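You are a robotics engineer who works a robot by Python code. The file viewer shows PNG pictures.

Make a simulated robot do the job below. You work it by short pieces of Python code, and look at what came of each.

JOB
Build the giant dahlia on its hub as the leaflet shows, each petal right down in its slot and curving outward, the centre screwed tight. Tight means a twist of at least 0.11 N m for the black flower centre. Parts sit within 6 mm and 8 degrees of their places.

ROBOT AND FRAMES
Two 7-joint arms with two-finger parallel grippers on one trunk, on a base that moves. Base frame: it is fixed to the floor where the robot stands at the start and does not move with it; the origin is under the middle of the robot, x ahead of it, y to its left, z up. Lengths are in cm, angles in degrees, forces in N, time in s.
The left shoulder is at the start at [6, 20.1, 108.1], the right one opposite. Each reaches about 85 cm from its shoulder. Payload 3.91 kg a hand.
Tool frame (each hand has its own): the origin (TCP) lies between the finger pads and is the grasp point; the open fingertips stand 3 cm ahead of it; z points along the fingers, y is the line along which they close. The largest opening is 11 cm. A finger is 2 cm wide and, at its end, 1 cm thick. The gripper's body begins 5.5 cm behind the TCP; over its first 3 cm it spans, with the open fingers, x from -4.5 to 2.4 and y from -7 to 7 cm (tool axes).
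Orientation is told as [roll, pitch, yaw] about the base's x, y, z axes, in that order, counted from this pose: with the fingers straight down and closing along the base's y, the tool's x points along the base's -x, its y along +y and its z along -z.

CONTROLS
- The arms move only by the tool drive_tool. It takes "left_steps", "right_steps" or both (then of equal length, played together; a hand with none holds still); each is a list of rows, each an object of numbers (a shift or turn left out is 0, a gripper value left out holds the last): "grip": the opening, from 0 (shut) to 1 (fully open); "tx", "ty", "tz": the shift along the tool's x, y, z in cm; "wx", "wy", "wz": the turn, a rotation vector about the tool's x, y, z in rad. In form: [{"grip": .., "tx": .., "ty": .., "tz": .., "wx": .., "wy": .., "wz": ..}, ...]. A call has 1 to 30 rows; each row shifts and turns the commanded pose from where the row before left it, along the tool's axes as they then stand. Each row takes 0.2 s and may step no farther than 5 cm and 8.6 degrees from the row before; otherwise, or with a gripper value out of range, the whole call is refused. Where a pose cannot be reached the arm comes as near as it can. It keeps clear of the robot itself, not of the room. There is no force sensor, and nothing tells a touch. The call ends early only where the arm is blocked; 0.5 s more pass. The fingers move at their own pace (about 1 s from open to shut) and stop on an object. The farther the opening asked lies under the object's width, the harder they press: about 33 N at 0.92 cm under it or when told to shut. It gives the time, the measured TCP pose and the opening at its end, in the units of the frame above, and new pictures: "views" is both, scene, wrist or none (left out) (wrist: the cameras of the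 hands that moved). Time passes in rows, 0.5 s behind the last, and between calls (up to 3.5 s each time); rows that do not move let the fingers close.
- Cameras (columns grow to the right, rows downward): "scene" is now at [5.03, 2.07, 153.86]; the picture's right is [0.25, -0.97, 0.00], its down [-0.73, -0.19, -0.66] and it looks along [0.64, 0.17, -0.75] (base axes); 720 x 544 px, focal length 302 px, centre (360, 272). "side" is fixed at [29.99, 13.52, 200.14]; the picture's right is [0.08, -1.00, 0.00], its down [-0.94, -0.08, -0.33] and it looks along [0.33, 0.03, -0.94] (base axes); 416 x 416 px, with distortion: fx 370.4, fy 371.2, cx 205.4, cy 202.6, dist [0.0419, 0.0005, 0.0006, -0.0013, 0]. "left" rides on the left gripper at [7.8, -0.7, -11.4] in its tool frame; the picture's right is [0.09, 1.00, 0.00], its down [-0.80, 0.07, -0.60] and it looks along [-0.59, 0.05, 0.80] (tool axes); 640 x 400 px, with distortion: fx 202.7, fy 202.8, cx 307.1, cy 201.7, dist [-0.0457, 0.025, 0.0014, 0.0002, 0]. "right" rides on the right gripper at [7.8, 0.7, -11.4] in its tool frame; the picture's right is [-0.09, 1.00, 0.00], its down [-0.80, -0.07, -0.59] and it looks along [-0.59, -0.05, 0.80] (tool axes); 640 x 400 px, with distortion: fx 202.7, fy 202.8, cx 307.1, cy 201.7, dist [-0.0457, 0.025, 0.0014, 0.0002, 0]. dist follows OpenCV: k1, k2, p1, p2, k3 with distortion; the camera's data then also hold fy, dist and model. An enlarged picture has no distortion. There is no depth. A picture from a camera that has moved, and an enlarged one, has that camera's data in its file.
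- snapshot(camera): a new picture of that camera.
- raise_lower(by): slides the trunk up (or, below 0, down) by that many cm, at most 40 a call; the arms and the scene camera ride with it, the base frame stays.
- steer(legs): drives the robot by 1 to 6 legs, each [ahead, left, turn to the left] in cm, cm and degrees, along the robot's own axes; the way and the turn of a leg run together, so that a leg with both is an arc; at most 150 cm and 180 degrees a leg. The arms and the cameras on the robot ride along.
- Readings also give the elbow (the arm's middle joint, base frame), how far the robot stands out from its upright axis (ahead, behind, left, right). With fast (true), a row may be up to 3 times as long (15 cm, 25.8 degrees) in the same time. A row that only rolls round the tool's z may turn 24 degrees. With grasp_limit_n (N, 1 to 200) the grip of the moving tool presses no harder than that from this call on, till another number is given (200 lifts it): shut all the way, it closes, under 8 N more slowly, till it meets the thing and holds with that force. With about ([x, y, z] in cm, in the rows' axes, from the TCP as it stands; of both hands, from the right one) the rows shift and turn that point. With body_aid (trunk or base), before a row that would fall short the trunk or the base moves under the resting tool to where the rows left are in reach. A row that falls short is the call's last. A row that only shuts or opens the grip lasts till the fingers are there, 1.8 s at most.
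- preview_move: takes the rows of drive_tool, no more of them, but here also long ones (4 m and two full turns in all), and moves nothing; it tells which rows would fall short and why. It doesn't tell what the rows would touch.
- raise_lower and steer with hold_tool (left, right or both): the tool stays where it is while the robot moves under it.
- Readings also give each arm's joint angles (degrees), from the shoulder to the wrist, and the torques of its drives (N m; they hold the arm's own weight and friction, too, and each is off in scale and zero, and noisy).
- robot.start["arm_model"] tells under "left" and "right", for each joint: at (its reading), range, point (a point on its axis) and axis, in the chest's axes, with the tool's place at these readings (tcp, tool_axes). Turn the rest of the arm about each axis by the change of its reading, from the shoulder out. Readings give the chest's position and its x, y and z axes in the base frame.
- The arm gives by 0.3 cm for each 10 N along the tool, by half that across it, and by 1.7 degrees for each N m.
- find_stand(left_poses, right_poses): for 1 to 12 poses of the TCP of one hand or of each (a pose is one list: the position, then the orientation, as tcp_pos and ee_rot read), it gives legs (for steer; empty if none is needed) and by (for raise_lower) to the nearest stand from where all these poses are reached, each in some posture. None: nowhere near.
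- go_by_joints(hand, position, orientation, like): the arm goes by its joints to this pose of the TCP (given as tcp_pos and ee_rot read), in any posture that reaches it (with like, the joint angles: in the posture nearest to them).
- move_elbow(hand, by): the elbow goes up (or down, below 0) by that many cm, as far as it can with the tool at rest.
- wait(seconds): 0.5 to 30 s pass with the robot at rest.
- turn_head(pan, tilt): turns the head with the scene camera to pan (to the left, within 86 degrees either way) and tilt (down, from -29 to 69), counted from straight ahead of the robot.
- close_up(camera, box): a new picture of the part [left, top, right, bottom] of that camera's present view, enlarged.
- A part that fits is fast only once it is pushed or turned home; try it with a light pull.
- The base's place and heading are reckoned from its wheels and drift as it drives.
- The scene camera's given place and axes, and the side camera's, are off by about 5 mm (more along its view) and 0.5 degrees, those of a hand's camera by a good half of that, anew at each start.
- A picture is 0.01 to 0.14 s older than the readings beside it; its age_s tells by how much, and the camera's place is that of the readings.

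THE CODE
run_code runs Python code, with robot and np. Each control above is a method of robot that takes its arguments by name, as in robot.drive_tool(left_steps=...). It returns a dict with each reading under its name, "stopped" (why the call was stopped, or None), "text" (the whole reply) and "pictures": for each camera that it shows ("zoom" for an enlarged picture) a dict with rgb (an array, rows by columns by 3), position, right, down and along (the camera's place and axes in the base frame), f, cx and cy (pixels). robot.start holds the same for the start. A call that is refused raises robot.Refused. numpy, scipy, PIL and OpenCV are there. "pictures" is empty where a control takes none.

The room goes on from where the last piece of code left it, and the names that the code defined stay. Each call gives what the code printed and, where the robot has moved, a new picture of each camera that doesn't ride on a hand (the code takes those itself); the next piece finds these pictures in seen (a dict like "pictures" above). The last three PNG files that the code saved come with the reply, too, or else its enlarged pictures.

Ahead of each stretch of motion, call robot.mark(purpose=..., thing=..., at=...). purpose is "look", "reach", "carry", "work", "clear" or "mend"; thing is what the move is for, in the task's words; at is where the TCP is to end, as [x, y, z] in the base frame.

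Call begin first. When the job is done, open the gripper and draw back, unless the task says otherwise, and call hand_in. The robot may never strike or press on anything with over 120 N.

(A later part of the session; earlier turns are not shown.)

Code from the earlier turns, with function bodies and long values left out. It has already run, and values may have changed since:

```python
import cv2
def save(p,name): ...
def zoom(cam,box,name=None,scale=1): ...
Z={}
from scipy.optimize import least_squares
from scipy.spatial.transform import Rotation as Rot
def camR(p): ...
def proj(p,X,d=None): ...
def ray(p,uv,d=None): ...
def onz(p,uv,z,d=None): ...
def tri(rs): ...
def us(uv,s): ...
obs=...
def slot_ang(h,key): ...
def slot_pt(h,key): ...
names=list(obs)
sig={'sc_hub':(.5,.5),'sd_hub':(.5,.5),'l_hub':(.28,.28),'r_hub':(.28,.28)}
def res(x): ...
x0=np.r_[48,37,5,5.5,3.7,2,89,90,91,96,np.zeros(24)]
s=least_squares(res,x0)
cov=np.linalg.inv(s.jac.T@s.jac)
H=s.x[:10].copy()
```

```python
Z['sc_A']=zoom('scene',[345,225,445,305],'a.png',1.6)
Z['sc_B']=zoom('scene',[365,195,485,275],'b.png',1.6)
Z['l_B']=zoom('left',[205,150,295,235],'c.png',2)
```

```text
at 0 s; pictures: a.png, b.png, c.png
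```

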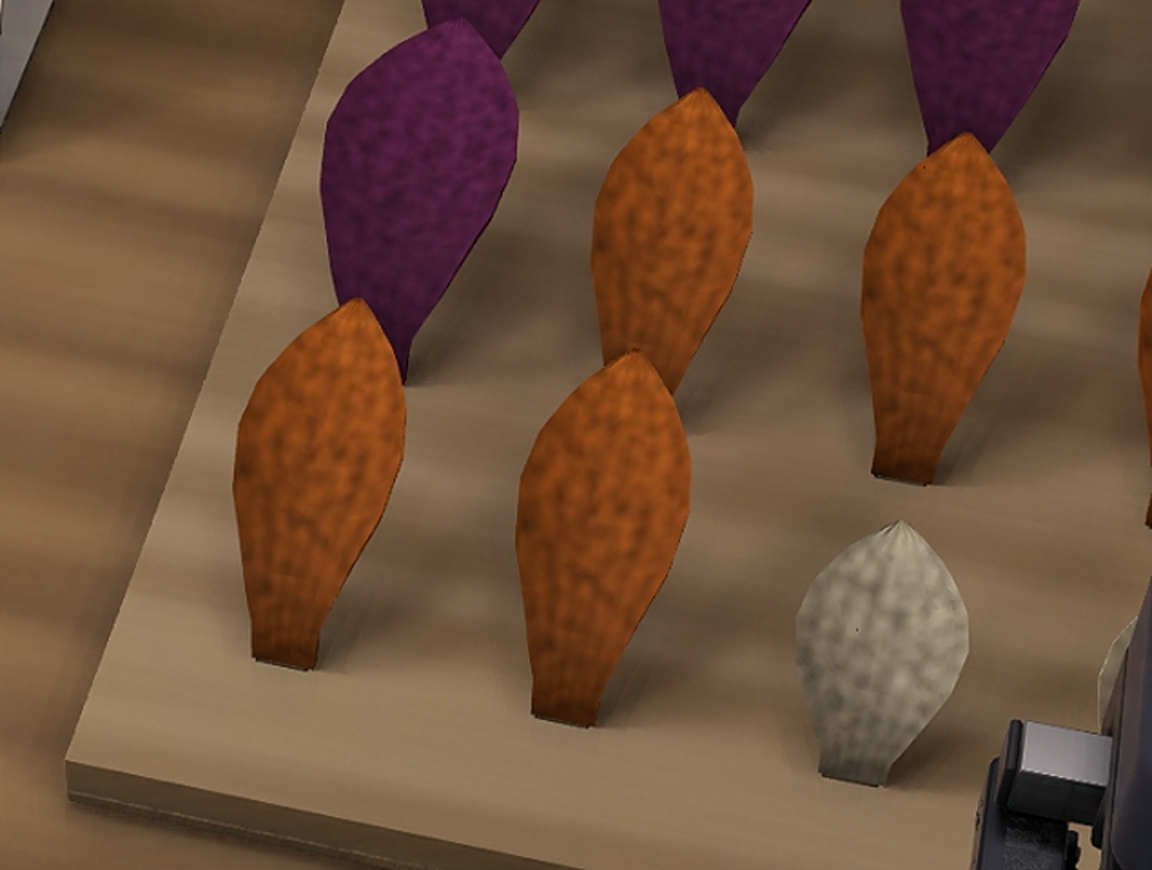

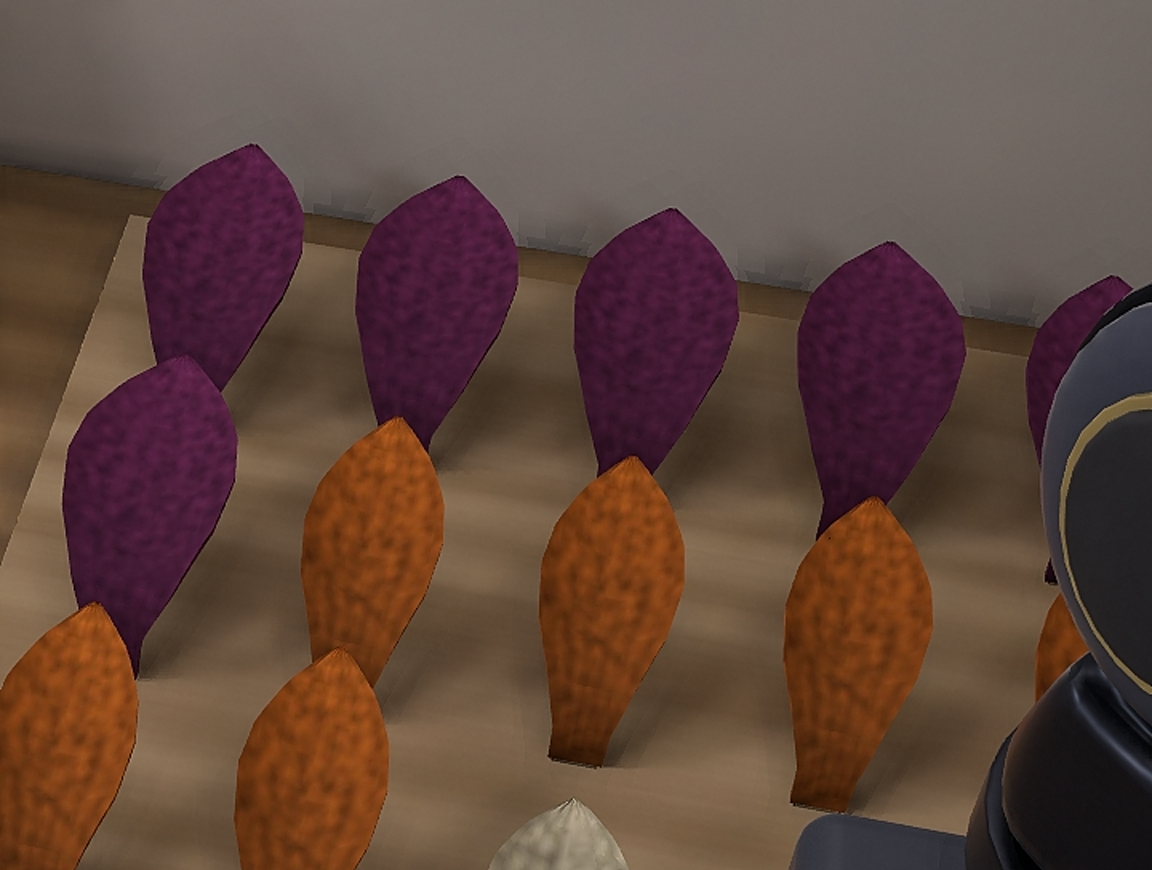

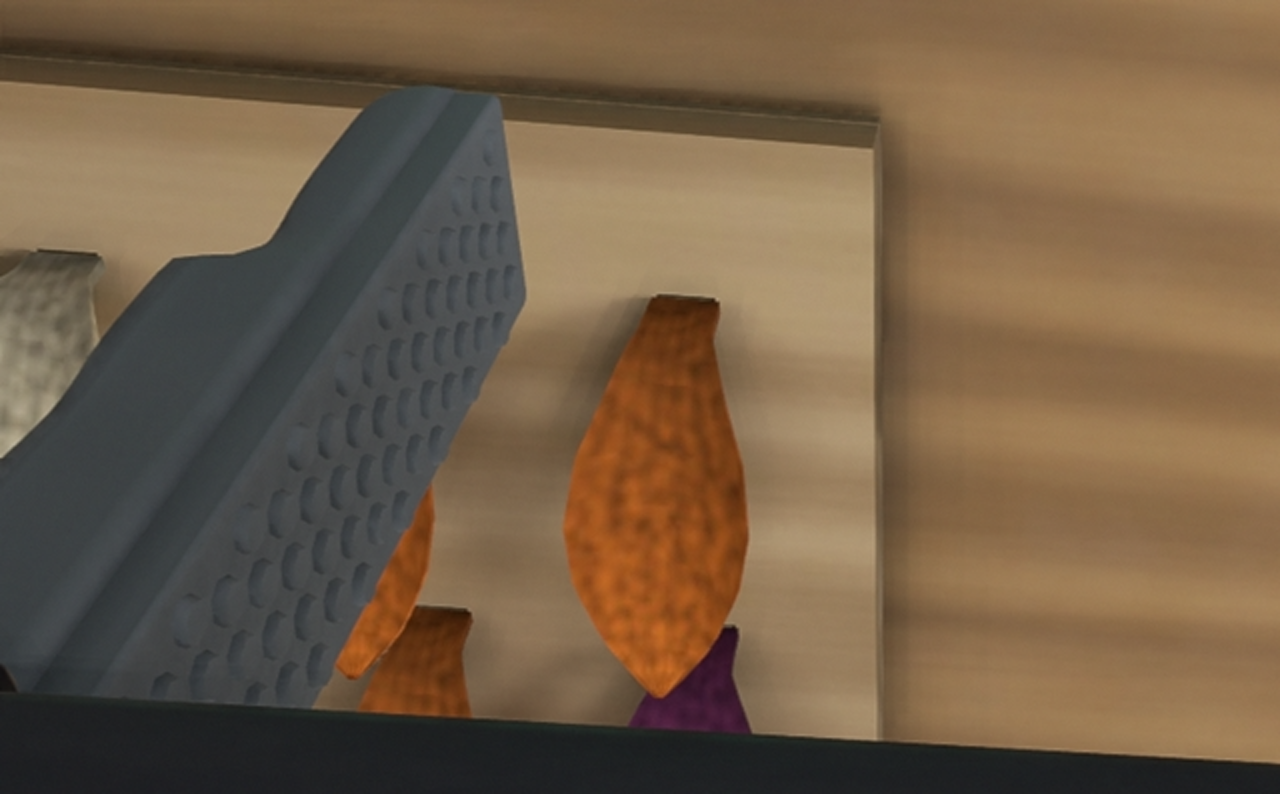

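```python
obsT={'sd_A':('side',2.5,{('t',2,0):(253,65),('t',2,1):(504,84),('t',2,2):(757,102),('t',2,3):(1011,121),('b',2,1):(472,474),('b',2,2):(721,493),('b',2,3):(971,513),('t',1,0):(222,433),('b',1,0):(193,832),('t',1,1):(479,515),('b',1,1):(448,854),('t',1,2):(744,536),('b',1,2):(707,875),('t',1,3):(1009,557),('b',1,3):(965,896)}),
'sd_B':('side',2.5,{('t',2,4):(285,62),('b',2,4):(242,456),('t',2,5):(541,80),('b',2,5):(496,474),('t',2,6):(797,99),('b',2,6):(751,495),('t',1,4):(296,501),('b',1,4):(245,840),('t',1,5):(565,521),('b',1,5):(506,862),('t',1,6):(833,542),('b',1,6):(768,882)}),
'sd_C':('side',2.5,{('t',0,0):(241,336),('b',0,0):(215,677),('t',0,1):(513,357),('b',0,1):(481,698),('t',0,2):(776,514),('b',0,2):(748,721)}),
'sd_pet':('side',2.5,{('t',0,3):(389,486),('b',0,3):(359,665),('t',0,4):(629,505),('b',0,4):(591,684),('t',0,5):(871,525),('b',0,5):(824,704)}),
'sc_A':('scene',1.6,{('t',0,0):(358,297),('b',0,0):(284,664),('t',0,1):(635,348),('b',0,1):(563,721),('t',0,2):(901,520),('b',0,2):(851,780),('t',1,0):(461,18),('t',1,1):(701,87),('t',1,2):(967,132),('b',1,2):(902,480)}),
'sc_B':('scene',1.6,{('t',2,0):(254,144),('t',2,1):(461,176),('t',2,2):(674,208),('t',2,3):(891,241),('t',1,3):(876,496),('b',1,3):(819,807)}),
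'l_B':('left',2,{('b',0,0):(686,298),('t',0,0):(660,698),('b',1,1):(443,608),('t',0,1):(352,679),('b',0,2):(70,252)}),
'l_pet':('left',2,{('b',0,5):(430,66),('t',0,5):(373,262),('b',0,4):(668,83),('t',0,4):(614,277),('b',0,3):(897,99),('t',0,3):(851,293),('b',0,2):(1120,116),('b',1,6):(390,304),('t',1,6):(373,564),('b',1,5):(597,317),('t',1,5):(581,575),('b',1,4):(798,329),('t',2,6):(582,765),('t',2,5):(754,772)})}
def ptype(r,c):
    if r==2 or (r==1 and c==0): return 0
    if r==1 or c<2: return 1
    return 2
def tray_pt(t,key):
    w,r,c=key; a=np.radians(t[2]); u=np.array([np.cos(a),np.sin(a),0]); v=np.array([-np.sin(a),np.cos(a),0])
    P=np.array([t[0],t[1],t[5]])+u*t[3]*r-v*t[4]*c
    if w=='t': g=ptype(r,c); P=P+u*t[6+2*g]+[0,0,t[7+2*g]]
    return P
cams=['scene','side','left','right']; camof={'sc_hub':'scene','sd_hub':'side','l_hub':'left','r_hub':'right'}
sg={'scene':(.33,.33),'side':(.33,.33),'left':(.18,.18),'right':(.18,.18)}
def res(x,verbose=False):
    h=x[:10]; t=x[10:22]; out=[]; dd={c:x[22+6*i:28+6*i] for i,c in enumerate(cams)}
    for n,(s,o) in obs.items():
        for key,uv in o.items(): out+=list((proj(Z[n],slot_pt(h,key),dd[camof[n]])[0]-us(uv,s))/0.7)
    for n,(c,s,o) in obsT.items():
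        for key,uv in o.items():
            e=(proj(Z[n],tray_pt(t,key),dd[c])[0]-us(uv,s)); out+=list(e/1.0)
            if verbose and np.abs(e).max()>1.5: print(n,key,e)
    for c in cams: out+=list(dd[c][:3]/sg[c][0])+list(np.degrees(dd[c][3:])/sg[c][1])
    return np.array(out)
x0=np.r_[H,60,15,0,11,7.5,82,8,6,6,6,3,5,np.zeros(24)]
s=least_squares(res,x0); print(s.x[:10]); print(s.x[10:22]); print(np.sqrt(np.mean(s.fun**2))); res(s.x,True)
cov=np.linalg.inv(s.jac.T@s.jac); print(np.sqrt(np.diag(cov))[:22])
H=s.x[:10].copy(); T=s.x[10:22].copy(); D={c:s.x[22+6*i:28+6*i].copy() for i,c in enumerate(cams)}
for c in cams: print(c,D[c][:3],np.degrees(D[c][3:]))
print('centre top',tri([ray(Z['sd_pet'],us((680,453),2.5),D['side']),ray(Z['l_pet'],us((648,295),2),D['left'])]))
print('tray corner',tri([ray(Z['sd_C'],us((37,817),2.5),D['side']),ray(Z['l_B'],us((873,148),2),D['left']),ray(Z['sc_A'],us((66,759),1.6),D['scene'])]))
print('tray corner low',tri([ray(Z['l_B'],us((880,121),2),D['left']),ray(Z['sc_A'],us((69,800),1.6),D['scene'])]))
```

```text
[58.52 47.96 10.47  5.81  3.82  2.02 83.03 84.43 85.85 89.55]
[62.39 15.08 -0.14 11.97  7.97 82.11 11.51  5.34  8.43  6.29  4.87  5.49]
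1.9464400626533778
sd_A ('b', 2, 1) [-0.77  6.27]
sd_A ('b', 2, 2) [-0.34  6.33]
sd_A ('b', 2, 3) [0.06 6.02]
sd_A ('t', 1, 0) [ 0.62 -9.2 ]
sd_A ('b', 1, 0) [-0.69 -4.43]
sd_A ('t', 1, 1) [ 0.38 -2.59]
sd_A ('b', 1, 1) [-0.04 -5.1 ]
sd_A ('t', 1, 2) [ 0.22 -2.87]
sd_A ('b', 1, 2) [-0.58 -5.33]
sd_A ('t', 1, 3) [ 0.47 -3.12]
sd_A ('b', 1, 3) [-0.33 -5.53]
sd_B ('b', 2, 4) [0.57 5.82]
sd_B ('b', 2, 5) [0.48 6.39]
sd_B ('b', 2, 6) [0.38 5.8 ]
sd_B ('t', 1, 4) [ 0.56 -3.22]
sd_B ('b', 1, 4) [-0.34 -5.13]
sd_B ('t', 1, 5) [ 0.43 -2.98]
sd_B ('b', 1, 5) [-0.12 -5.64]
sd_B ('t', 1, 6) [ 1.14 -3.1 ]
sd_B ('b', 1, 6) [ 0.11 -5.32]
sd_C ('t', 0, 0) [-0.47  4.33]
sd_C ('t', 0, 1) [-0.49  4.58]
sc_A ('t', 0, 0) [-0.65  3.68]
sc_A ('b', 0, 0) [-1.95  1.49]
sc_A ('t', 0, 1) [0.27 4.05]
sc_A ('b', 0, 1) [-1.51  1.86]
sc_A ('b', 0, 2) [-1.28  2.08]
sc_A ('t', 1, 0) [  2.16 -10.44]
sc_A ('t', 1, 1) [ 1.65 -2.61]
sc_A ('t', 1, 2) [ 1.24 -2.52]
sc_A ('b', 1, 2) [-0.2 -5.3]
sc_B ('t', 2, 0) [-0.07  2.39]
sc_B ('t', 2, 1) [-0.02  2.52]
sc_B ('t', 2, 2) [-0.41  3.16]
sc_B ('t', 2, 3) [0.13 3.71]
sc_B ('t', 1, 3) [-0.22 -1.8 ]
sc_B ('b', 1, 3) [-1.03 -3.77]
l_B ('b', 0, 0) [-0.11 -1.77]
l_B ('t', 0, 0) [-0.87 -3.72]
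l_B ('b', 1, 1) [0.07 4.89]
l_B ('t', 0, 1) [-0.8  -3.57]
l_B ('b', 0, 2) [-2.29 -1.47]
l_pet ('b', 0, 5) [ 1.59 -1.54]
l_pet ('b', 1, 6) [1.65 3.2 ]
l_pet ('t', 1, 6) [0.57 1.54]
l_pet ('b', 1, 5) [0.87 3.13]
l_pet ('b', 1, 4) [1.32 3.44]
l_pet ('t', 2, 6) [-1.52 -1.97]
l_pet ('t', 2, 5) [-0.96 -1.68]
[0.19 0.21 0.13 0.02 0.02 0.01 0.26 0.25 0.25 0.23 0.2  0.14 0.13 0.05 0.03 0.26 0.07 0.07 0.05 0.05 0.04 0.05]
scene [-0.19  0.07  0.24] [-0.72  0.26  0.22]
side [ 0.15 -0.9  -0.04] [ 0.37  0.16 -0.11]
left [-0.07 -0.3  -0.13] [ 0.13 -0.32 -0.32]
right [ 0.07  0.06 -0.01] [-0.09 -0.06 -0.12]
centre top (array([ 70.27, -19.3 ,  84.69]), [0.10382739716430185, 0.10382739716431058])
tray corner (array([57.79, 20.03, 81.97]), [0.003677787049622186, 0.018217941831422457, 0.014783937602429529])
tray corner low (array([57.92, 20.  , 80.02]), [0.044034240427410845, 0.044034240427415196])
at 0 s; pictures: none, as the robot has not moved
```

```python
def tray_pt(t,key):
    w,r,c=key; a=np.radians(t[2]); u=np.array([np.cos(a),np.sin(a),0]); v=np.array([-np.sin(a),np.cos(a),0])
    P=np.array([t[0],t[1],t[5]])+u*[0,t[3],t[12]][r]-v*t[4]*c
    if w=='t': g=ptype(r,c); P=P+u*t[6+2*g]+[0,0,t[7+2*g]]
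    return P
def res(x,verbose=False):
    h=x[:10]; t=x[10:23]; out=[]; dd={c:x[23+6*i:29+6*i] for i,c in enumerate(cams)}
    for n,(s,o) in obs.items():
        for key,uv in o.items(): out+=list((proj(Z[n],slot_pt(h,key),dd[camof[n]])[0]-us(uv,s))/0.7)
    for n,(c,s,o) in obsT.items():
        for key,uv in o.items():
            e=(proj(Z[n],tray_pt(t,key),dd[c])[0]-us(uv,s)); out+=list(e/1.0)
            if verbose and np.abs(e).max()>1.5: print(n,key,e)
    for c in cams: out+=list(dd[c][:3]/sg[c][0])+list(np.degrees(dd[c][3:])/sg[c][1])
    return np.array(out)
x0=np.r_[H,T,24,np.zeros(24)]
s=least_squares(res,x0); print(s.x[:10]); print(s.x[10:23]); print(np.sqrt(np.mean(s.fun**2))); res(s.x,True)
cov=np.linalg.inv(s.jac.T@s.jac); print(np.sqrt(np.diag(cov))[:23])
H=s.x[:10].copy(); T=s.x[10:23].copy(); D={c:s.x[23+6*i:29+6*i].copy() for i,c in enumerate(cams)}
for c in cams: print(c,D[c][:3],np.degrees(D[c][3:]))
print('centre top',tri([ray(Z['sd_pet'],us((680,453),2.5),D['side']),ray(Z['l_pet'],us((648,295),2),D['left'])]))
print('tray corner',tri([ray(Z['sd_C'],us((37,817),2.5),D['side']),ray(Z['l_B'],us((873,148),2),D['left']),ray(Z['sc_A'],us((66,759),1.6),D['scene'])]))
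print('tray corner low',tri([ray(Z['l_B'],us((880,121),2),D['left']),ray(Z['sc_A'],us((69,800),1.6),D['scene'])]))
S0=robot.start['pictures']['side']; C0=robot.start['pictures']['scene']
for n,uv in dict(tbl_nl=(13,274),tbl_nr=(386,305),tbl_fr=(373,131),tbl_fl=(50,118),leaf_bl=(53,164),leaf_br=(172,170)).items(): print(n,onz(S0,uv,80,D['side']))
print('leaf top right',tri([ray(S0,(169,87),D['side']),ray(C0,(349,150),D['scene'])]))
```

```text
[58.57 47.98 10.45  5.82  3.82  2.02 83.02 84.42 85.84 89.54]
[62.69 15.07 -0.08 11.53  8.01 81.8  11.21  5.28  8.69  6.23  4.77  5.51 24.57]
0.5874116033820393
l_B ('b', 0, 2) [-1.78  0.36]
l_pet ('b', 0, 5) [2.9  0.15]
[0.19 0.21 0.13 0.02 0.02 0.01 0.26 0.25 0.25 0.23 0.2  0.14 0.13 0.05 0.03 0.27 0.07 0.07 0.05 0.05 0.04 0.05 0.11]
scene [ 0.08 -0.06  0.2 ] [-0.62  0.4   0.11]
side [ 0.03 -0.04 -0.2 ] [-0.08  0.11 -0.03]
left [-0.02 -0.13 -0.  ] [-0.06 -0.31 -0.32]
right [ 0.05  0.07 -0.01] [-0.09 -0.05 -0.14]
centre top (array([ 70.53, -19.45,  84.39]), [0.08614473738580089, 0.08614473738580318])
tray corner (array([57.95, 20.05, 81.71]), [0.01449576946472162, 0.024466800206168024, 0.019412691598729333])
tray corner low (array([58.08, 20.03, 79.75]), [0.04040627379743403, 0.04040627379744312])
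tbl_nl [42.6  76.24 80.  ]
tbl_nr [ 42.88 -41.47  80.  ]
tbl_fr [104.26 -41.45  80.  ]
tbl_fl [99.79 77.24 80.  ]
leaf_bl [81.53 72.19 80.  ]
leaf_br [82.81 30.05 80.  ]
leaf top right (array([ 98.08,  30.51, 106.29]), [0.15754710445335465, 0.15754710445334325])
at 0 s; pictures: none, as the robot has not moved
```

```python
def zoom_at(cam,P,half_cm,name=None,scale=1,base=None):
    p=robot.snapshot(camera=cam)['pictures'][cam] if base is None else base
    uv=proj(p,P,D[cam])[0]; Y=camR(p)@(np.array(P)-p['position']); h=half_cm*p['f']/Y[2]
    Hh,W=p['rgb'].shape[:2]; hx=h*W/Hh
    box=[max(0,uv[0]-hx),max(0,uv[1]-h),min(W,uv[0]+hx),min(Hh,uv[1]+h)]
    return zoom(cam,box,name,scale)
Z['l_p6']=zoom('left',[78,235,128,280],'a.png',2)
Z['l_o6']=zoom('left',[52,200,102,250],'b.png',2)
Z['l_c5']=zoom('left',[54,163,100,205],'c.png',2)
for k in ['l_p6','l_o6','l_c5']: print(Z[k]['f'])
```

```text
1743.5
1574.1
1875.6
at 0 s; pictures: a.png, b.png, c.png
```

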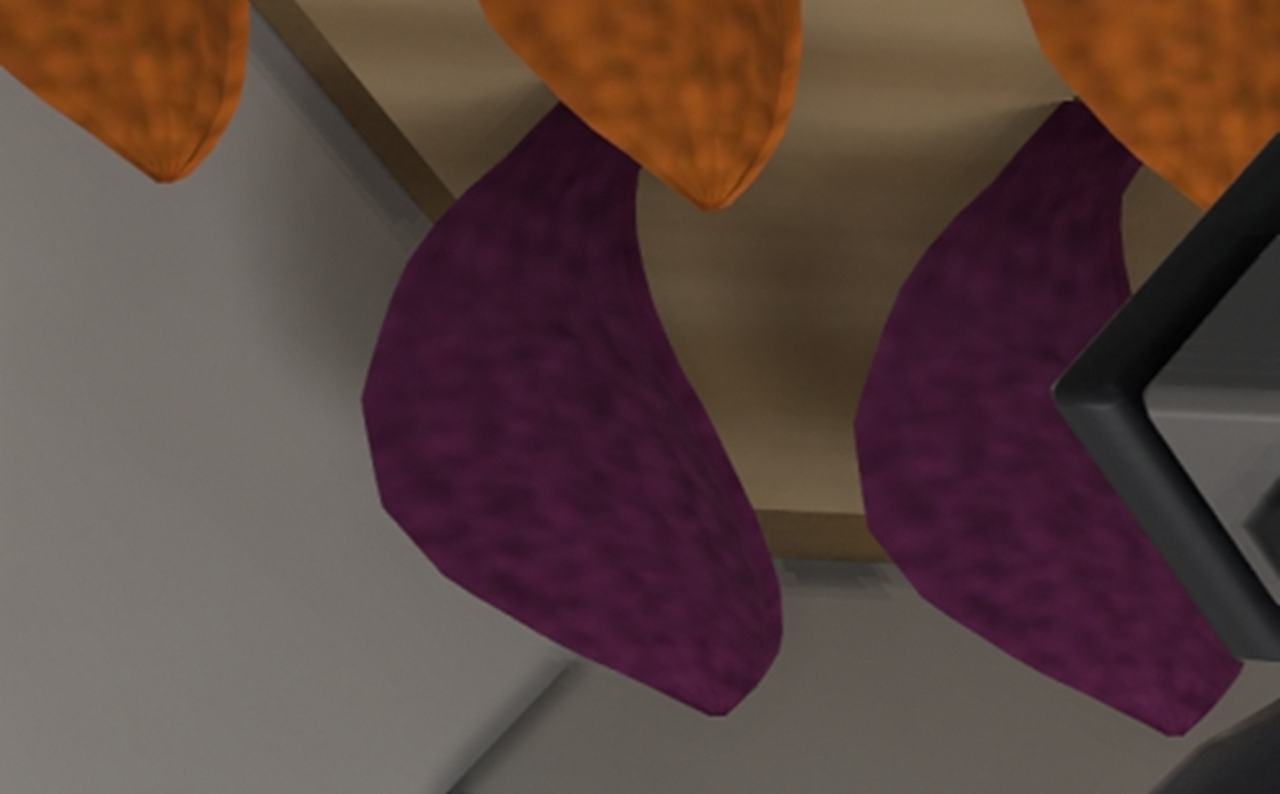

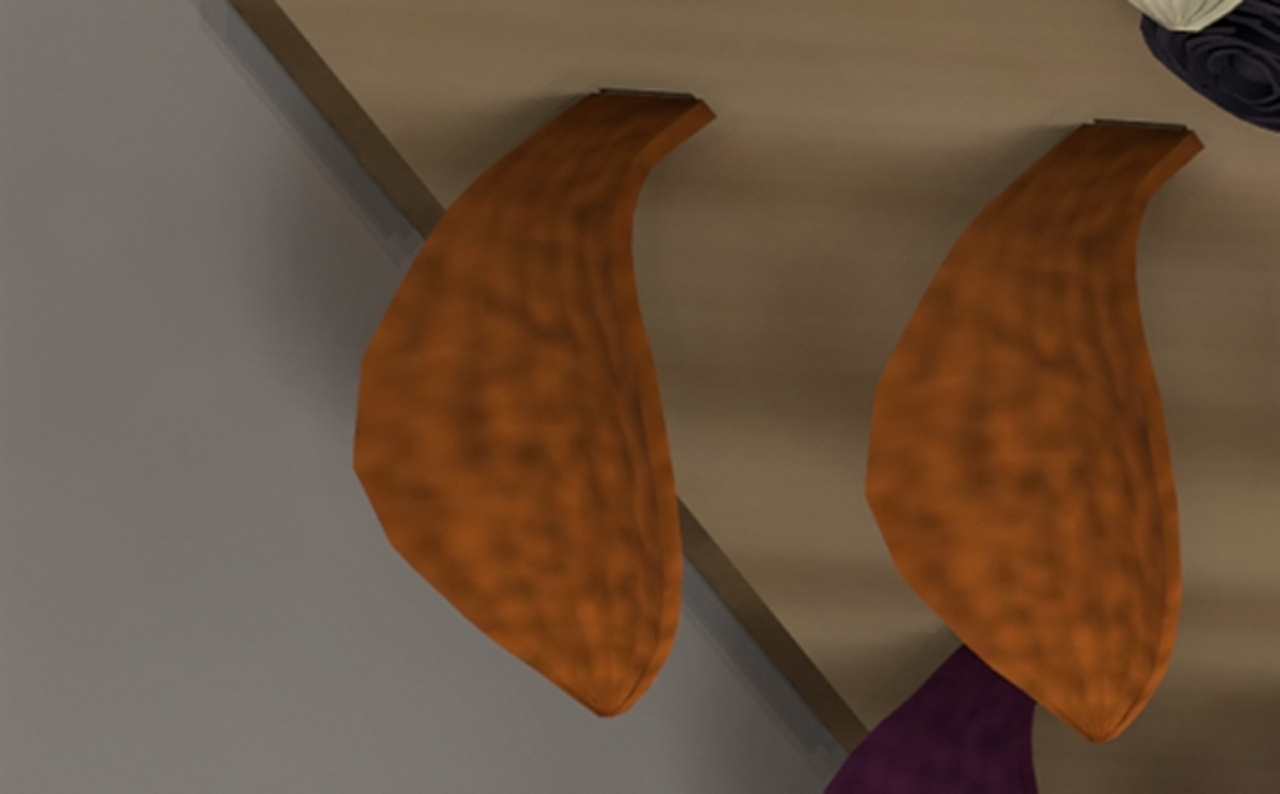

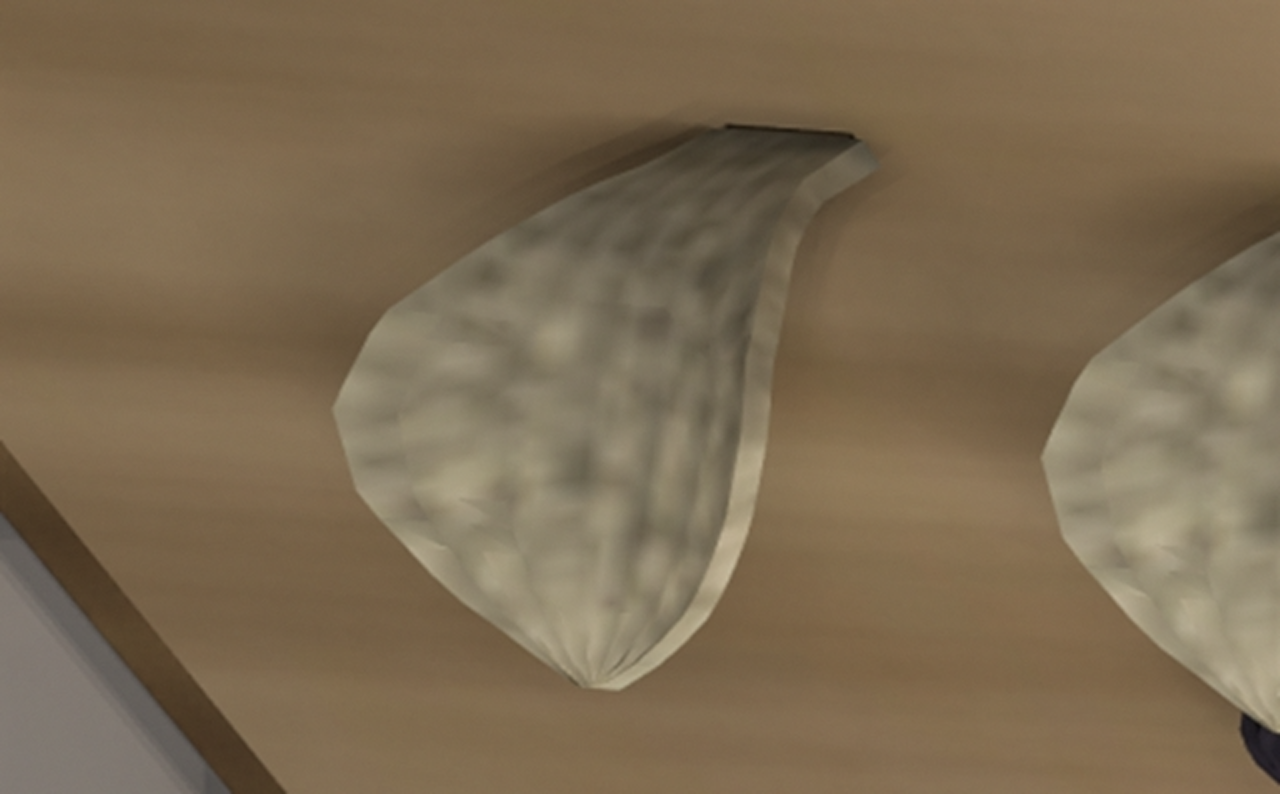

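```python
def edge3d(p,s,d,far,near,B):
    near=np.array(near,float); pts=[]
    tt=np.linspace(0,len(near)-1,800); nn=np.c_[np.interp(tt,range(len(near)),near[:,0]),np.interp(tt,range(len(near)),near[:,1])]
    rs=[ray(p,us(q,s),d) for q in nn]
    for q in far:
        c,v=ray(p,us(q,s),d); c=c.copy(); v=v.copy(); c[1]=2*B[1]-c[1]; v[1]*=-1
        e=[abs(np.dot(c2-c,np.cross(v,v2))/np.linalg.norm(np.cross(v,v2))) for c2,v2 in rs]
        X,_=tri([(c,v),rs[int(np.argmin(e))]]); pts.append(X-B)
    return np.array(pts)
print('orange');print(edge3d(Z['l_o6'],2,D['left'],[(593,94),(520,148),(456,200),(420,247),(364,354),(353,466),(392,545),(490,638),(598,712)],[(697,99),(632,160),(614,200),(612,240),(620,300),(645,420),(662,530),(658,610),(635,680),(608,712)],tray_pt(T,('b',1,6))))
print('cream');print(edge3d(Z['l_c5'],2,D['left'],[(712,128),(640,166),(580,190),(500,235),(387,310),(333,408),(356,489),(460,598),(585,685)],[(862,139),(800,183),(772,230),(750,330),(740,420),(722,530),(695,595),(650,648),(600,685)],tray_pt(T,('b',0,5))))
print('purple');print(edge3d(Z['l_p6'],2,D['left'],[(500,163),(458,198),(405,265),(362,400),(383,507),(445,576),(560,644),(708,714)],[(650,150),(637,170),(635,220),(655,310),(710,420),(757,512),(780,590),(780,650),(760,680),(724,715)],tray_pt(T,('b',2,6))))
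# widths of neck and slots
for n,a,b,z in [('sd_A',(444,473),(501,476),81.8),('sd_A',(420,852),(477,855),81.8),('sd_C',(718,719),(777,722),81.8)]:
    print(np.linalg.norm(onz(Z[n],us(a,2.5),z)-onz(Z[n],us(b,2.5),z)))
p=Z['sd_hub']
for q in [[(457,725),(526,720),(527,743),(458,749)],[(211,467),(233,466),(235,533),(212,535)]]:
    P=np.array([onz(p,us(u,2.5),83.02,D['side']) for u in q]); print(np.linalg.norm(P-np.roll(P,1,0),axis=1))
for u,z in [((180,510),83.02),((254,470),84.42),((320,445),85.84),((123,520),81.6)]: print(np.linalg.norm((onz(p,us(u,2.5),z,D['side'])-[H[0],H[1],0])[:2]))
```

```text
orange
[[0.02 0.83 0.04]
 [0.17 0.92 1.34]
 [0.51 1.23 2.34]
 [1.01 1.51 2.97]
 [2.36 2.09 4.15]
 [3.99 2.34 5.12]
 [5.33 2.1  5.6 ]
 [7.08 1.24 5.99]
 [8.51 0.08 6.28]]
cream
[[0.02 0.9  0.01]
 [0.07 0.98 0.94]
 [0.12 1.21 1.52]
 [0.33 1.54 2.32]
 [0.78 2.05 3.46]
 [1.59 2.28 4.41]
 [2.42 2.08 4.88]
 [3.66 1.25 5.3 ]
 [4.61 0.09 5.62]]
purple
[[ 0.31  1.12  1.79]
 [ 0.55  1.44  2.38]
 [ 1.28  1.97  3.27]
 [ 3.44  2.82  4.45]
 [ 5.6   3.12  5.06]
 [ 7.27  2.8   5.26]
 [ 9.2   1.86  5.27]
 [11.06  0.14  5.37]]
1.8275329739822386
1.7682639786663767
1.7705448224392115
[0.53 1.49 0.51 1.48]
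[1.54 0.48 1.52 0.5 ]
6.727366350956217
4.715402551116596
2.900018593505201
8.411212596340459
at 0 s; pictures: none, as the robot has not moved
```

```python
Z['sd_base']=zoom('side',[150,270,330,416],'a.png',2.2)
Z['r_base']=zoom('right',[215,0,415,125],'b.png',1.6)
Z['l_base']=zoom('left',[140,0,340,125],'c.png',1.6)
```

```text
at 0 s; pictures: a.png, b.png, c.png
```

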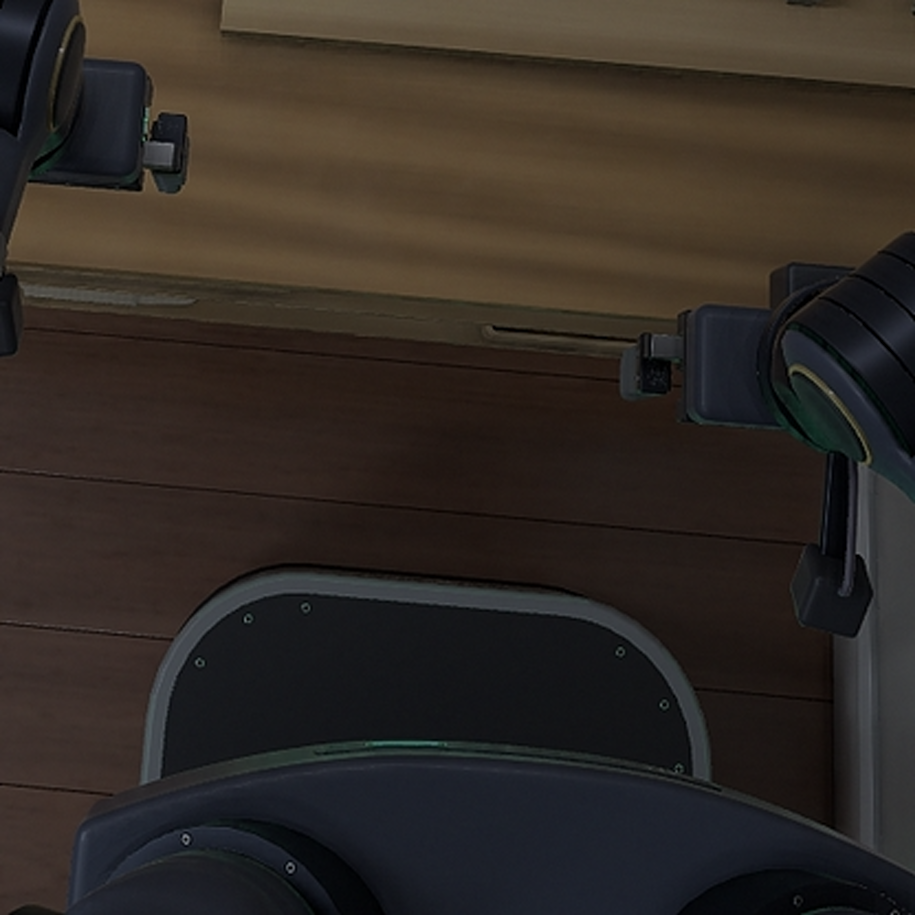

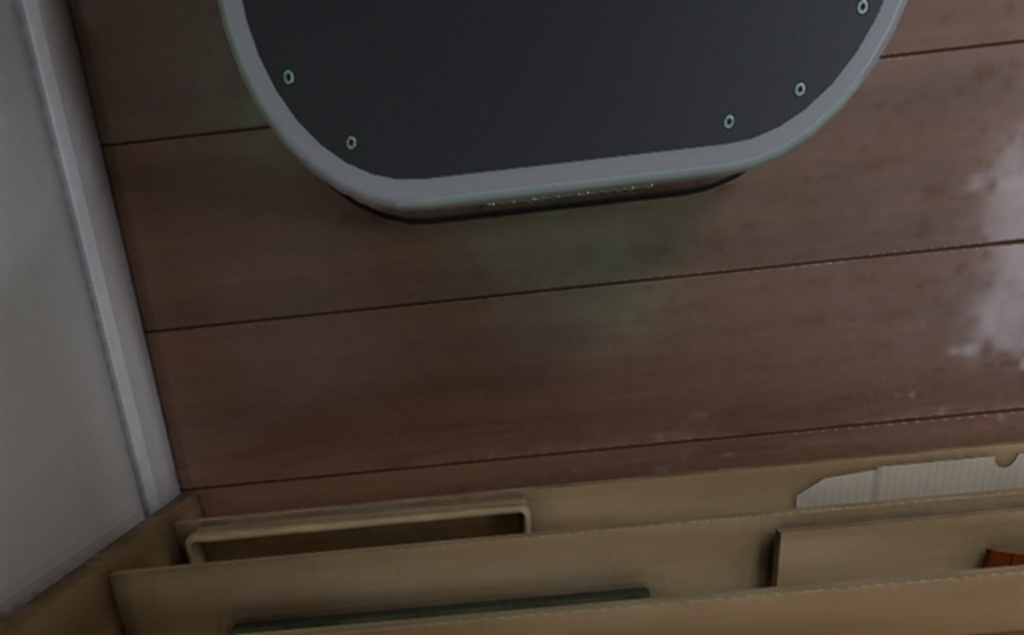

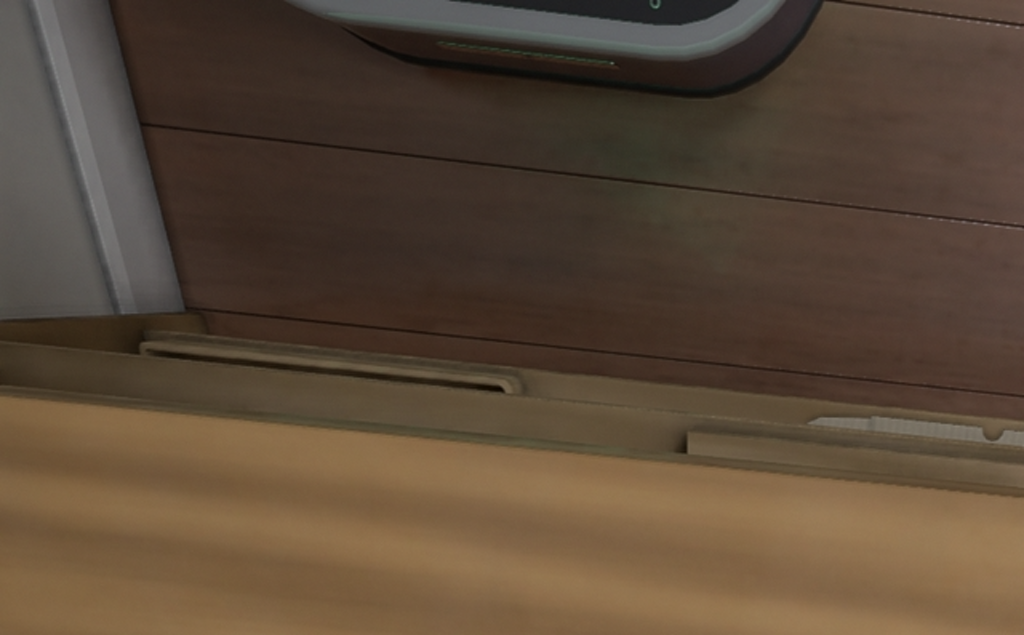

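```python
X,e=tri([ray(Z['sd_base'],us((305,607),2.2),D['side']),ray(Z['r_base'],us((729,121),1.6),D['right']),ray(Z['l_base'],us((655,1),1.6),D['left'])]); print(X,e)
zb=X[2]
for u in [(141,775),(147,700),(175,632),(230,583),(290,566),(430,575),(570,590),(640,618),(690,680),(711,770)]: print(onz(Z['sd_base'],us(u,2.2),zb-1,D['side']))
print('bumper',onz(Z['l_base'],us((560,84),1.6),4,D['left']),onz(Z['r_base'],us((560,211),1.6),4,D['right']))
print('cab foot',onz(Z['r_base'],us((190,491),1.6),0,D['right']))
print('shelf',tri([ray(Z['r_base'],us((530,505),1.6),D['right']),ray(Z['l_base'],us((520,378),1.6),D['left'])]))
print('shelf2',tri([ray(Z['r_base'],us((778,530),1.6),D['right']),ray(Z['l_base'],us((688,431),1.6),D['left'])]))
AM=robot.start['arm_model']
def fk(hand,q,pts=False):
    m=AM[hand]; R=np.eye(3); t=np.zeros(3); P=[]
    for p,a,q0,qq in zip(m['point'],m['axis'],m['at'],q):
        a=np.array(a)/np.linalg.norm(a); p=np.array(p); P.append(R@p+t)
        Rj=Rot.from_rotvec(a*np.radians(qq-q0)).as_matrix(); t=R@(p-Rj@p)+t; R=R@Rj
    pos=R@np.array(m['tcp'])+t; Rt=R@np.array(m['tool_axes']).T
    return (pos,Rt,P) if pts else (pos,Rt)
R00=np.diag([-1.,1,-1])
def R_of(rpy): return Rot.from_euler('xyz',rpy,degrees=True).as_matrix()@R00
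def rpy_of(R): return Rot.from_matrix(R@R00.T).as_euler('xyz',degrees=True)
print(fk('right',AM['right']['at']))
for tilt in (0,20,30,40):
    poses=[]
    for y in (15,-33): poses.append([92.9-1.8*np.sin(np.radians(tilt)),y,88.5,0,-tilt,0])
    for a in (10.4,100.4,-79.6,-169.6):
        r=11.4-1.8*np.sin(np.radians(tilt)); poses.append([58.6+r*np.cos(np.radians(a)),48+r*np.sin(np.radians(a)),89.7,0,-tilt,a])
    print(tilt,R_of([0,-tilt,0])[:,2],robot.find_stand(right_poses=poses)['text'])
```

```text
[21.32 11.1  25.34] [0.052033403969781906, 0.05152203118710568, 0.05203238058653475]
[ 7.05 23.82 24.34]
[12.82 23.94 24.34]
[18.34 22.11 24.34]
[22.65 17.77 24.34]
[24.46 12.7  24.34]
[24.75  0.53 24.34]
[ 24.56 -11.61  24.34]
[ 22.82 -17.69  24.34]
[ 18.27 -22.05  24.34]
[ 11.46 -23.9   24.34]
bumper [24.13 -0.6   4.  ] [24.44  0.5   4.  ]
cab foot [ 44.25 -39.75   0.  ]
shelf (array([46.21, -3.85, 14.42]), [0.256656342666622, 0.25665634266663084])
shelf2 (array([46.5, 14.4, 35.1]), [0.02489332296582189, 0.02489332296582894])
(array([36.38, -8.74,  0.4 ]), array([[-1., -0.,  0.],
       [-0.,  1.,  0.],
       [-0.,  0., -1.]]))
0 [ 0.  0. -1.] legs: None
by: None
20 [ 0.34  0.   -0.94] legs: None
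by: None
30 [ 0.5   0.   -0.87] legs: [[7.5, 0.0, 0.0], [0.0, 0.0, 60.0]]
by: 0.0
40 [ 0.64  0.   -0.77] legs: [[7.5, -7.5, 0.0], [0.0, 0.0, 90.0]]
by: 0.0
at 0 s; pictures: scene, side
```

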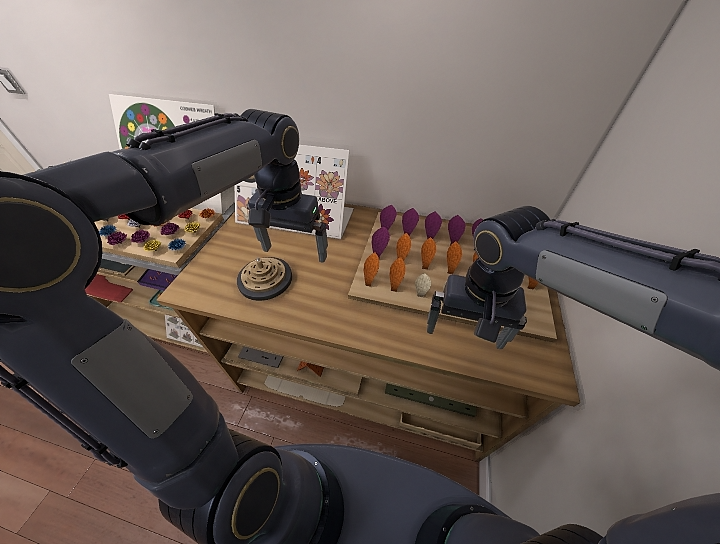

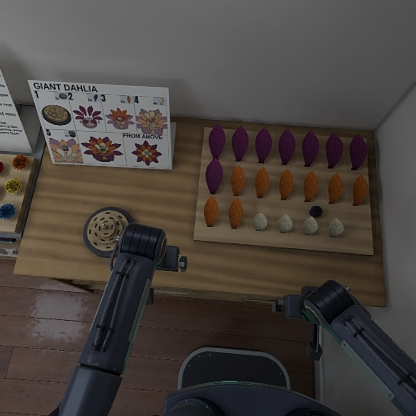

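```python
Rl=R_of(robot.start['left_ee_rot']); pl=np.array(robot.start['left_tcp_pos'])
def in_tool(p,uv,xt,Rl=Rl,pl=pl,d=None):
    c,v=ray(p,uv,d); c=Rl.T@(c-pl); v=Rl.T@v; return c+v*(xt-c[0])/v[0]
for u in [(499,97),(455,90),(420,87),(365,108),(320,165),(268,243),(175,258),(120,325),(60,405),(0,465),(130,670)]: print(u,in_tool(Z['l_B'],us(u,2),1.0,d=D['left']))
print('far corner',in_tool(Z['l_B'],us((526,298),2),-1.0,d=D['left']))
rng=np.array(AM['right']['range'])
def chest(b,zc=108.16):
    return np.array([b[0],b[1],zc]),Rot.from_euler('z',b[2],degrees=True).as_matrix()
def ik(pos,R,b,q0,qref=None,w=0.002):
    cp,cR=chest(b); pos=cR.T@(np.array(pos)-cp); R=cR.T@R
    qref=q0 if qref is None else qref
    def f(q):
        p,Rt=fk('right',q); return np.r_[p-pos,np.degrees(Rot.from_matrix(Rt@R.T).as_rotvec())*.3,w*(q-qref)*[0,0,3,0,0,0,0],w*.1*(q-q0)]
    s=least_squares(f,np.clip(q0,rng[:,0]+.1,rng[:,1]-.1),bounds=(rng[:,0],rng[:,1])); return s.x,np.linalg.norm(s.fun[:6])
WID={0:(5.6,5.0,3.12),1:(4.0,5.05,2.34),2:(1.6,4.35,2.28)}
def grasp_pose(B,ang,g,tilt,back=1.8):
    a=np.radians(ang); C=np.array(B)+[WID[g][0]*np.cos(a),WID[g][0]*np.sin(a),WID[g][1]]
    R=R_of([0,-tilt,ang]); return C-back*R[:,2],R
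q0=np.array(AM['right']['at'])
for b in [(11,6,45),(11.5,1,60)]:
    print('stand',b, 'shoulder',chest(b)[0]+chest(b)[1]@[5.84,-20.18,0])
    for rc,tl in [((2,0),25),((2,6),25),((1,0),25),((1,6),15),((0,0),15),((0,2),10),((0,5),10)]:
        p,R=grasp_pose(tray_pt(T,('b',)+rc),0,ptype(*rc),tl); q,e=ik(p,R,b,q0); print(rc,q.round(),round(e,2))
    for g,tl,ks in [(0,25,range(-2,6)),(1,15,range(-3,6)),(2,10,range(-1,3))]:
        q=q0.copy(); q[6]=140
        for k in ks:
            p,R=grasp_pose(slot_pt(H,(g,k)),slot_ang(H,(g,k)),g,tl); q,e=ik(p,R,b,q,q0); print(g,round(slot_ang(H,(g,k))),q.round(),round(e,2))
```

```text
(499, 97) [ 1.   -5.49  2.68]
(455, 90) [ 1.   -5.86  2.74]
(420, 87) [ 1.   -6.13  2.75]
(365, 108) [ 1.   -6.42  2.31]
(320, 165) [ 1.   -6.42  1.34]
(268, 243) [ 1.   -6.36  0.18]
(175, 258) [ 1.   -6.87 -0.11]
(120, 325) [ 1.   -6.86 -0.96]
(60, 405) [ 1.   -6.82 -1.87]
(0, 465) [ 1.   -6.87 -2.49]
(130, 670) [ 1.   -5.45 -4.1 ]
far corner [-1.   -5.57  2.88]
stand (11, 6, 45) shoulder [ 29.4   -4.14 108.16]
(2, 0) [ 26.  56.   3.  56. -43.  41.  43.] 0.0
(2, 6) [  70.   53.   -7.   39. -164.  -47.  143.] 0.0
(1, 0) [ 22.  41.   3.  92. -67.  32.  76.] 0.0
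(1, 6) [ 80.  35.   3.  74.   4.  39. -37.] 0.0
(0, 0) [ 15.  33.   3. 111. -62.  33.  83.] 0.0
(0, 2) [ 40.  20.   3. 123. -53.  22.  54.] 0.0
(0, 5) [ 81.  19.   3. 110.   1.  23. -35.] 0.0
0 -80 [-12.  70.   3.  53. -37.  87. 153.] 0.0
0 -35 [-12.  72.   3.  47. -50.  75. 112.] 0.0
0 10 [-12.  76.   3.  40. -49.  59.  68.] 0.0
0 55 [-14.  78.   3.  37. -31.  48.  16.] 0.0
0 100 [-15.  77.   3.  39.  -8.  51. -38.] 0.0
0 145 [-15.  74.   3.  46.   3.  63. -85.] 0.0
0 190 [ -15.   71.    3.   52.   -2.   78. -124.] 0.0
0 235 [ -14.   69.    3.   55.  -18.   88. -165.] 0.0
1 -102 [-16.  67.  -2.  54. -22.  81. 172.] 0.0
1 -57 [-13.  68.   3.  50. -37.  78. 130.] 0.0
1 -12 [-13.  72.   3.  43. -40.  70.  85.] 0.0
1 33 [-14.  75.   3.  37. -33.  63.  38.] 0.0
1 78 [-15.  76.   3.  36. -21.  60. -10.] 0.0
1 123 [-16.  74.   3.  42. -10.  64. -57.] 0.0
1 168 [ -16.   70.    3.   49.   -8.   71. -101.] 0.0
1 213 [ -15.   67.    3.   54.  -15.   79. -143.] 0.0
1 258 [   4.   74.   47.   54.  -64.   95. -172.] 0.03
2 -80 [-15.  70.   3.  45. -29.  81. 151.] 0.0
2 10 [-15.  70.   3.  47. -33.  67.  63.] 0.0
2 100 [-15.  69.   3.  47. -18.  63. -32.] 0.0
2 190 [ -15.   70.    3.   45.  -15.   77. -123.] 0.0
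stand (11.5, 1, 60) shoulder [ 31.9   -4.03 108.16]
(2, 0) [ 40.  48.   3.  65. -44.  37.  47.] 0.0
(2, 6) [ -70.  -84.  -55.   49. -116.   77.   -7.] 0.01
(1, 0) [ 35.  35.   3.  97. -69.  30.  82.] 0.0
(1, 6) [ 98.  32.   3.  80.  15.  37. -46.] 0.0
(0, 0) [ 28.  27.   3. 116. -64.  31.  88.] 0.0
(0, 2) [ 55.  15.   3. 128. -52.  18.  55.] 0.0
(0, 5) [-30. -84. -70. 114. -97.  85.  24.] 0.01
0 -80 [  0.  63.   3.  58. -37.  85. 157.] 0.0
0 -35 [  1.  65.   3.  53. -51.  74. 116.] 0.0
0 10 [  0.  68.   3.  47. -51.  58.  73.] 0.0
0 55 [ -1.  70.   3.  43. -35.  46.  22.] 0.0
0 100 [ -2.  70.   3.  45. -10.  47. -35.] 0.0
0 145 [ -3.  67.   3.  51.   2.  60. -82.] 0.0
0 190 [  -3.   65.    3.   57.   -2.   75. -122.] 0.0
0 235 [  -1.   63.    3.   59.  -18.   85. -162.] 0.0
1 -102 [ -8.  60.  -9.  59. -16.  78. 172.] 0.0
1 -57 [ -0.  61.   3.  56. -37.  76. 134.] 0.0
1 -12 [ -0.  64.   3.  49. -41.  68.  89.] 0.0
1 33 [ -1.  67.   3.  44. -35.  60.  43.] 0.0
1 78 [ -3.  68.   3.  43. -23.  57.  -6.] 0.0
1 123 [ -4.  67.   3.  47. -12.  61. -54.] 0.0
1 168 [ -4.  63.   3.  54.  -9.  68. -98.] 0.0
1 213 [  -3.   61.    3.   58.  -15.   76. -140.] 0.0
1 258 [  12.   64.   33.   59.  -50.   88. -172.] 0.01
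2 -80 [ -3.  63.   3.  51. -29.  79. 154.] 0.0
2 10 [ -3.  63.   3.  52. -35.  65.  68.] 0.0
2 100 [ -2.  62.   3.  52. -20.  60. -29.] 0.0
2 190 [  -2.   63.    3.   51.  -15.   74. -120.] 0.0
at 0 s; pictures: none, as the robot has not moved
```

```python
robot.mark(purpose='reach',thing='petals and hub',at=[43,26,108])
r=robot.steer(legs=[[13.0,1.3,45]]); print(r['text'])
r=robot.turn_head(pan=-27,tilt=50); print(r['text']); last=r
```

```text
time_s: 2.7
left_tcp_pos: [23.64, 55.57, 113.78]
left_ee_rot: [0.1, 0.0, 44.9]
left_opening: 11.01
left_joint angles: [-6.2, 12.6, -1.5, 88.9, -19.9, 80.8, 8.4]
left_joint torques: [-2.73, -6.29, 2.41, -6.4, 0.05, 0.13, -0.02]
left_elbow: [-1.07, 37.24, 139.59]
right_tcp_pos: [43.23, 25.86, 108.4]
right_ee_rot: [0.0, 0.1, 45.2]
right_opening: 11.0
right_joint angles: [-27.6, 15.7, 3.4, 107.1, -19.3, 69.0, 39.7]
right_joint torques: [-2.81, -6.19, 3.06, -5.87, -0.06, -0.11, 0.06]
right_elbow: [40.73, -3.45, 140.38]
trunk travel left (down, up): [-52.5, 6.5]
robot x, y, heading: [10.77, 5.91, 45.2]
stands out: [48.5, 28.7, 37.2, 34.4]
chest position: [11.29, 6.02, 108.04]
chest axes: [[0.7066, 0.7076, -0.0016], [-0.7076, 0.7066, -0.0004], [0.0008, 0.0014, 1.0]]
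head pan, tilt: [14.5, 48.6]
time_s: 4.2
left_tcp_pos: [23.65, 55.56, 113.79]
left_ee_rot: [0.1, 0.0, 44.9]
left_opening: 11.01
left_joint angles: [-6.2, 12.6, -1.5, 88.9, -19.9, 80.8, 8.4]
left_joint torques: [-2.88, -6.21, 2.37, -5.86, 0.05, 0.13, 0.01]
left_elbow: [-1.07, 37.24, 139.59]
right_tcp_pos: [43.24, 25.83, 108.4]
right_ee_rot: [0.0, 0.1, 45.0]
right_opening: 11.0
right_joint angles: [-27.6, 15.8, 3.4, 107.1, -19.3, 69.0, 39.7]
right_joint torques: [-3.13, -6.76, 2.99, -5.73, -0.11, -0.04, 0.05]
right_elbow: [40.73, -3.45, 140.38]
trunk travel left (down, up): [-52.5, 6.5]
robot x, y, heading: [10.76, 5.91, 45.2]
stands out: [48.5, 28.7, 37.2, 34.4]
chest position: [11.28, 6.01, 108.04]
chest axes: [[0.7069, 0.7073, -0.0015], [-0.7073, 0.7069, -0.0003], [0.0008, 0.0013, 1.0]]
head pan, tilt: [-27.0, 49.9]
at 4 s; pictures: scene, side
```

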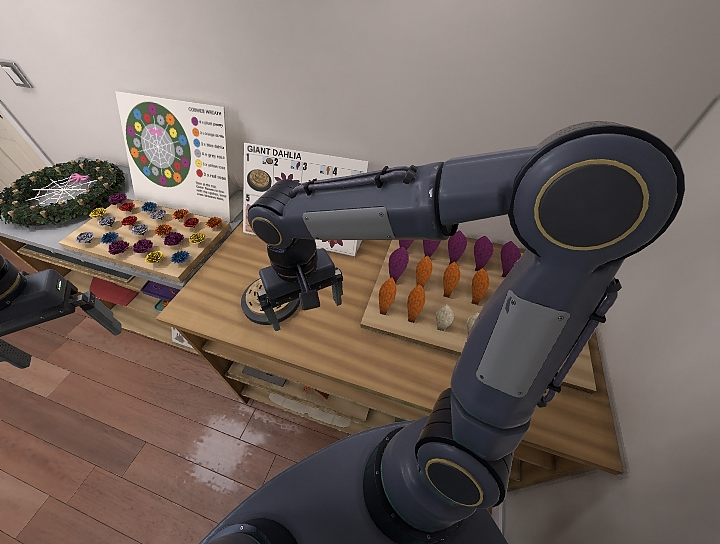

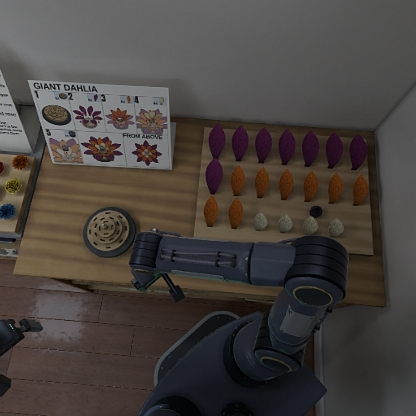

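```python
SL,SW=1.5,0.5
KEYS=[(0,k) for k in range(8)]+[(1,k) for k in range(8)]+[(2,k) for k in range(4)]
def slot_quad(h,key):
    a=np.radians(slot_ang(h,key)); u=np.array([np.cos(a),np.sin(a),0]); v=np.array([-np.sin(a),np.cos(a),0]); P=slot_pt(h,key)
    return np.array([P-u*SW/2-v*SL/2,P-u*SW/2+v*SL/2,P+u*SW/2+v*SL/2,P+u*SW/2-v*SL/2])
def draw(p,polys,name,d=None,s=2,pts=None,col=(0,255,0),gain=1.0):
    im=cv2.resize(p['rgb'],None,fx=s,fy=s,interpolation=cv2.INTER_CUBIC)
    if gain!=1: im=np.clip(im*float(gain),0,255).astype(np.uint8)
    im=np.ascontiguousarray(im)
    for Q in polys:
        uv=(proj(p,Q,d)+.5)*s-.5; cv2.polylines(im,[np.round(uv*16).astype(np.int32)],True,col,1,cv2.LINE_AA,4)
    for P in (pts if pts is not None else []):
        uv=(proj(p,P,d)[0]+.5)*s-.5; cv2.drawMarker(im,tuple(int(round(a)) for a in uv),(0,255,255),cv2.MARKER_CROSS,9,1)
    if name: save(im,name)
    return im
hubc=np.array([H[0],H[1],85])
Z['r2']=zoom_at('right',hubc,8); Z['l2']=zoom_at('left',hubc,8); Z['c2']=zoom_at('scene',tray_pt(T,('b',0,1))+[3,0,3],12)
draw(Z['r2'],[slot_quad(H,k) for k in KEYS],'a.png',D['right'],pts=[slot_pt(H,'top')])
draw(Z['l2'],[slot_quad(H,k) for k in KEYS],'b.png',D['left'],pts=[slot_pt(H,'top')])
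allT=[tray_pt(T,(w,r,c)) for w in 'bt' for r in range(3) for c in range(7) if (r,c)!=(0,6)]
_=draw(Z['c2'],[],'c.png',D['scene'],s=1.6,pts=allT)
```

```text
at 4 s; pictures: a.png, b.png, c.png
```

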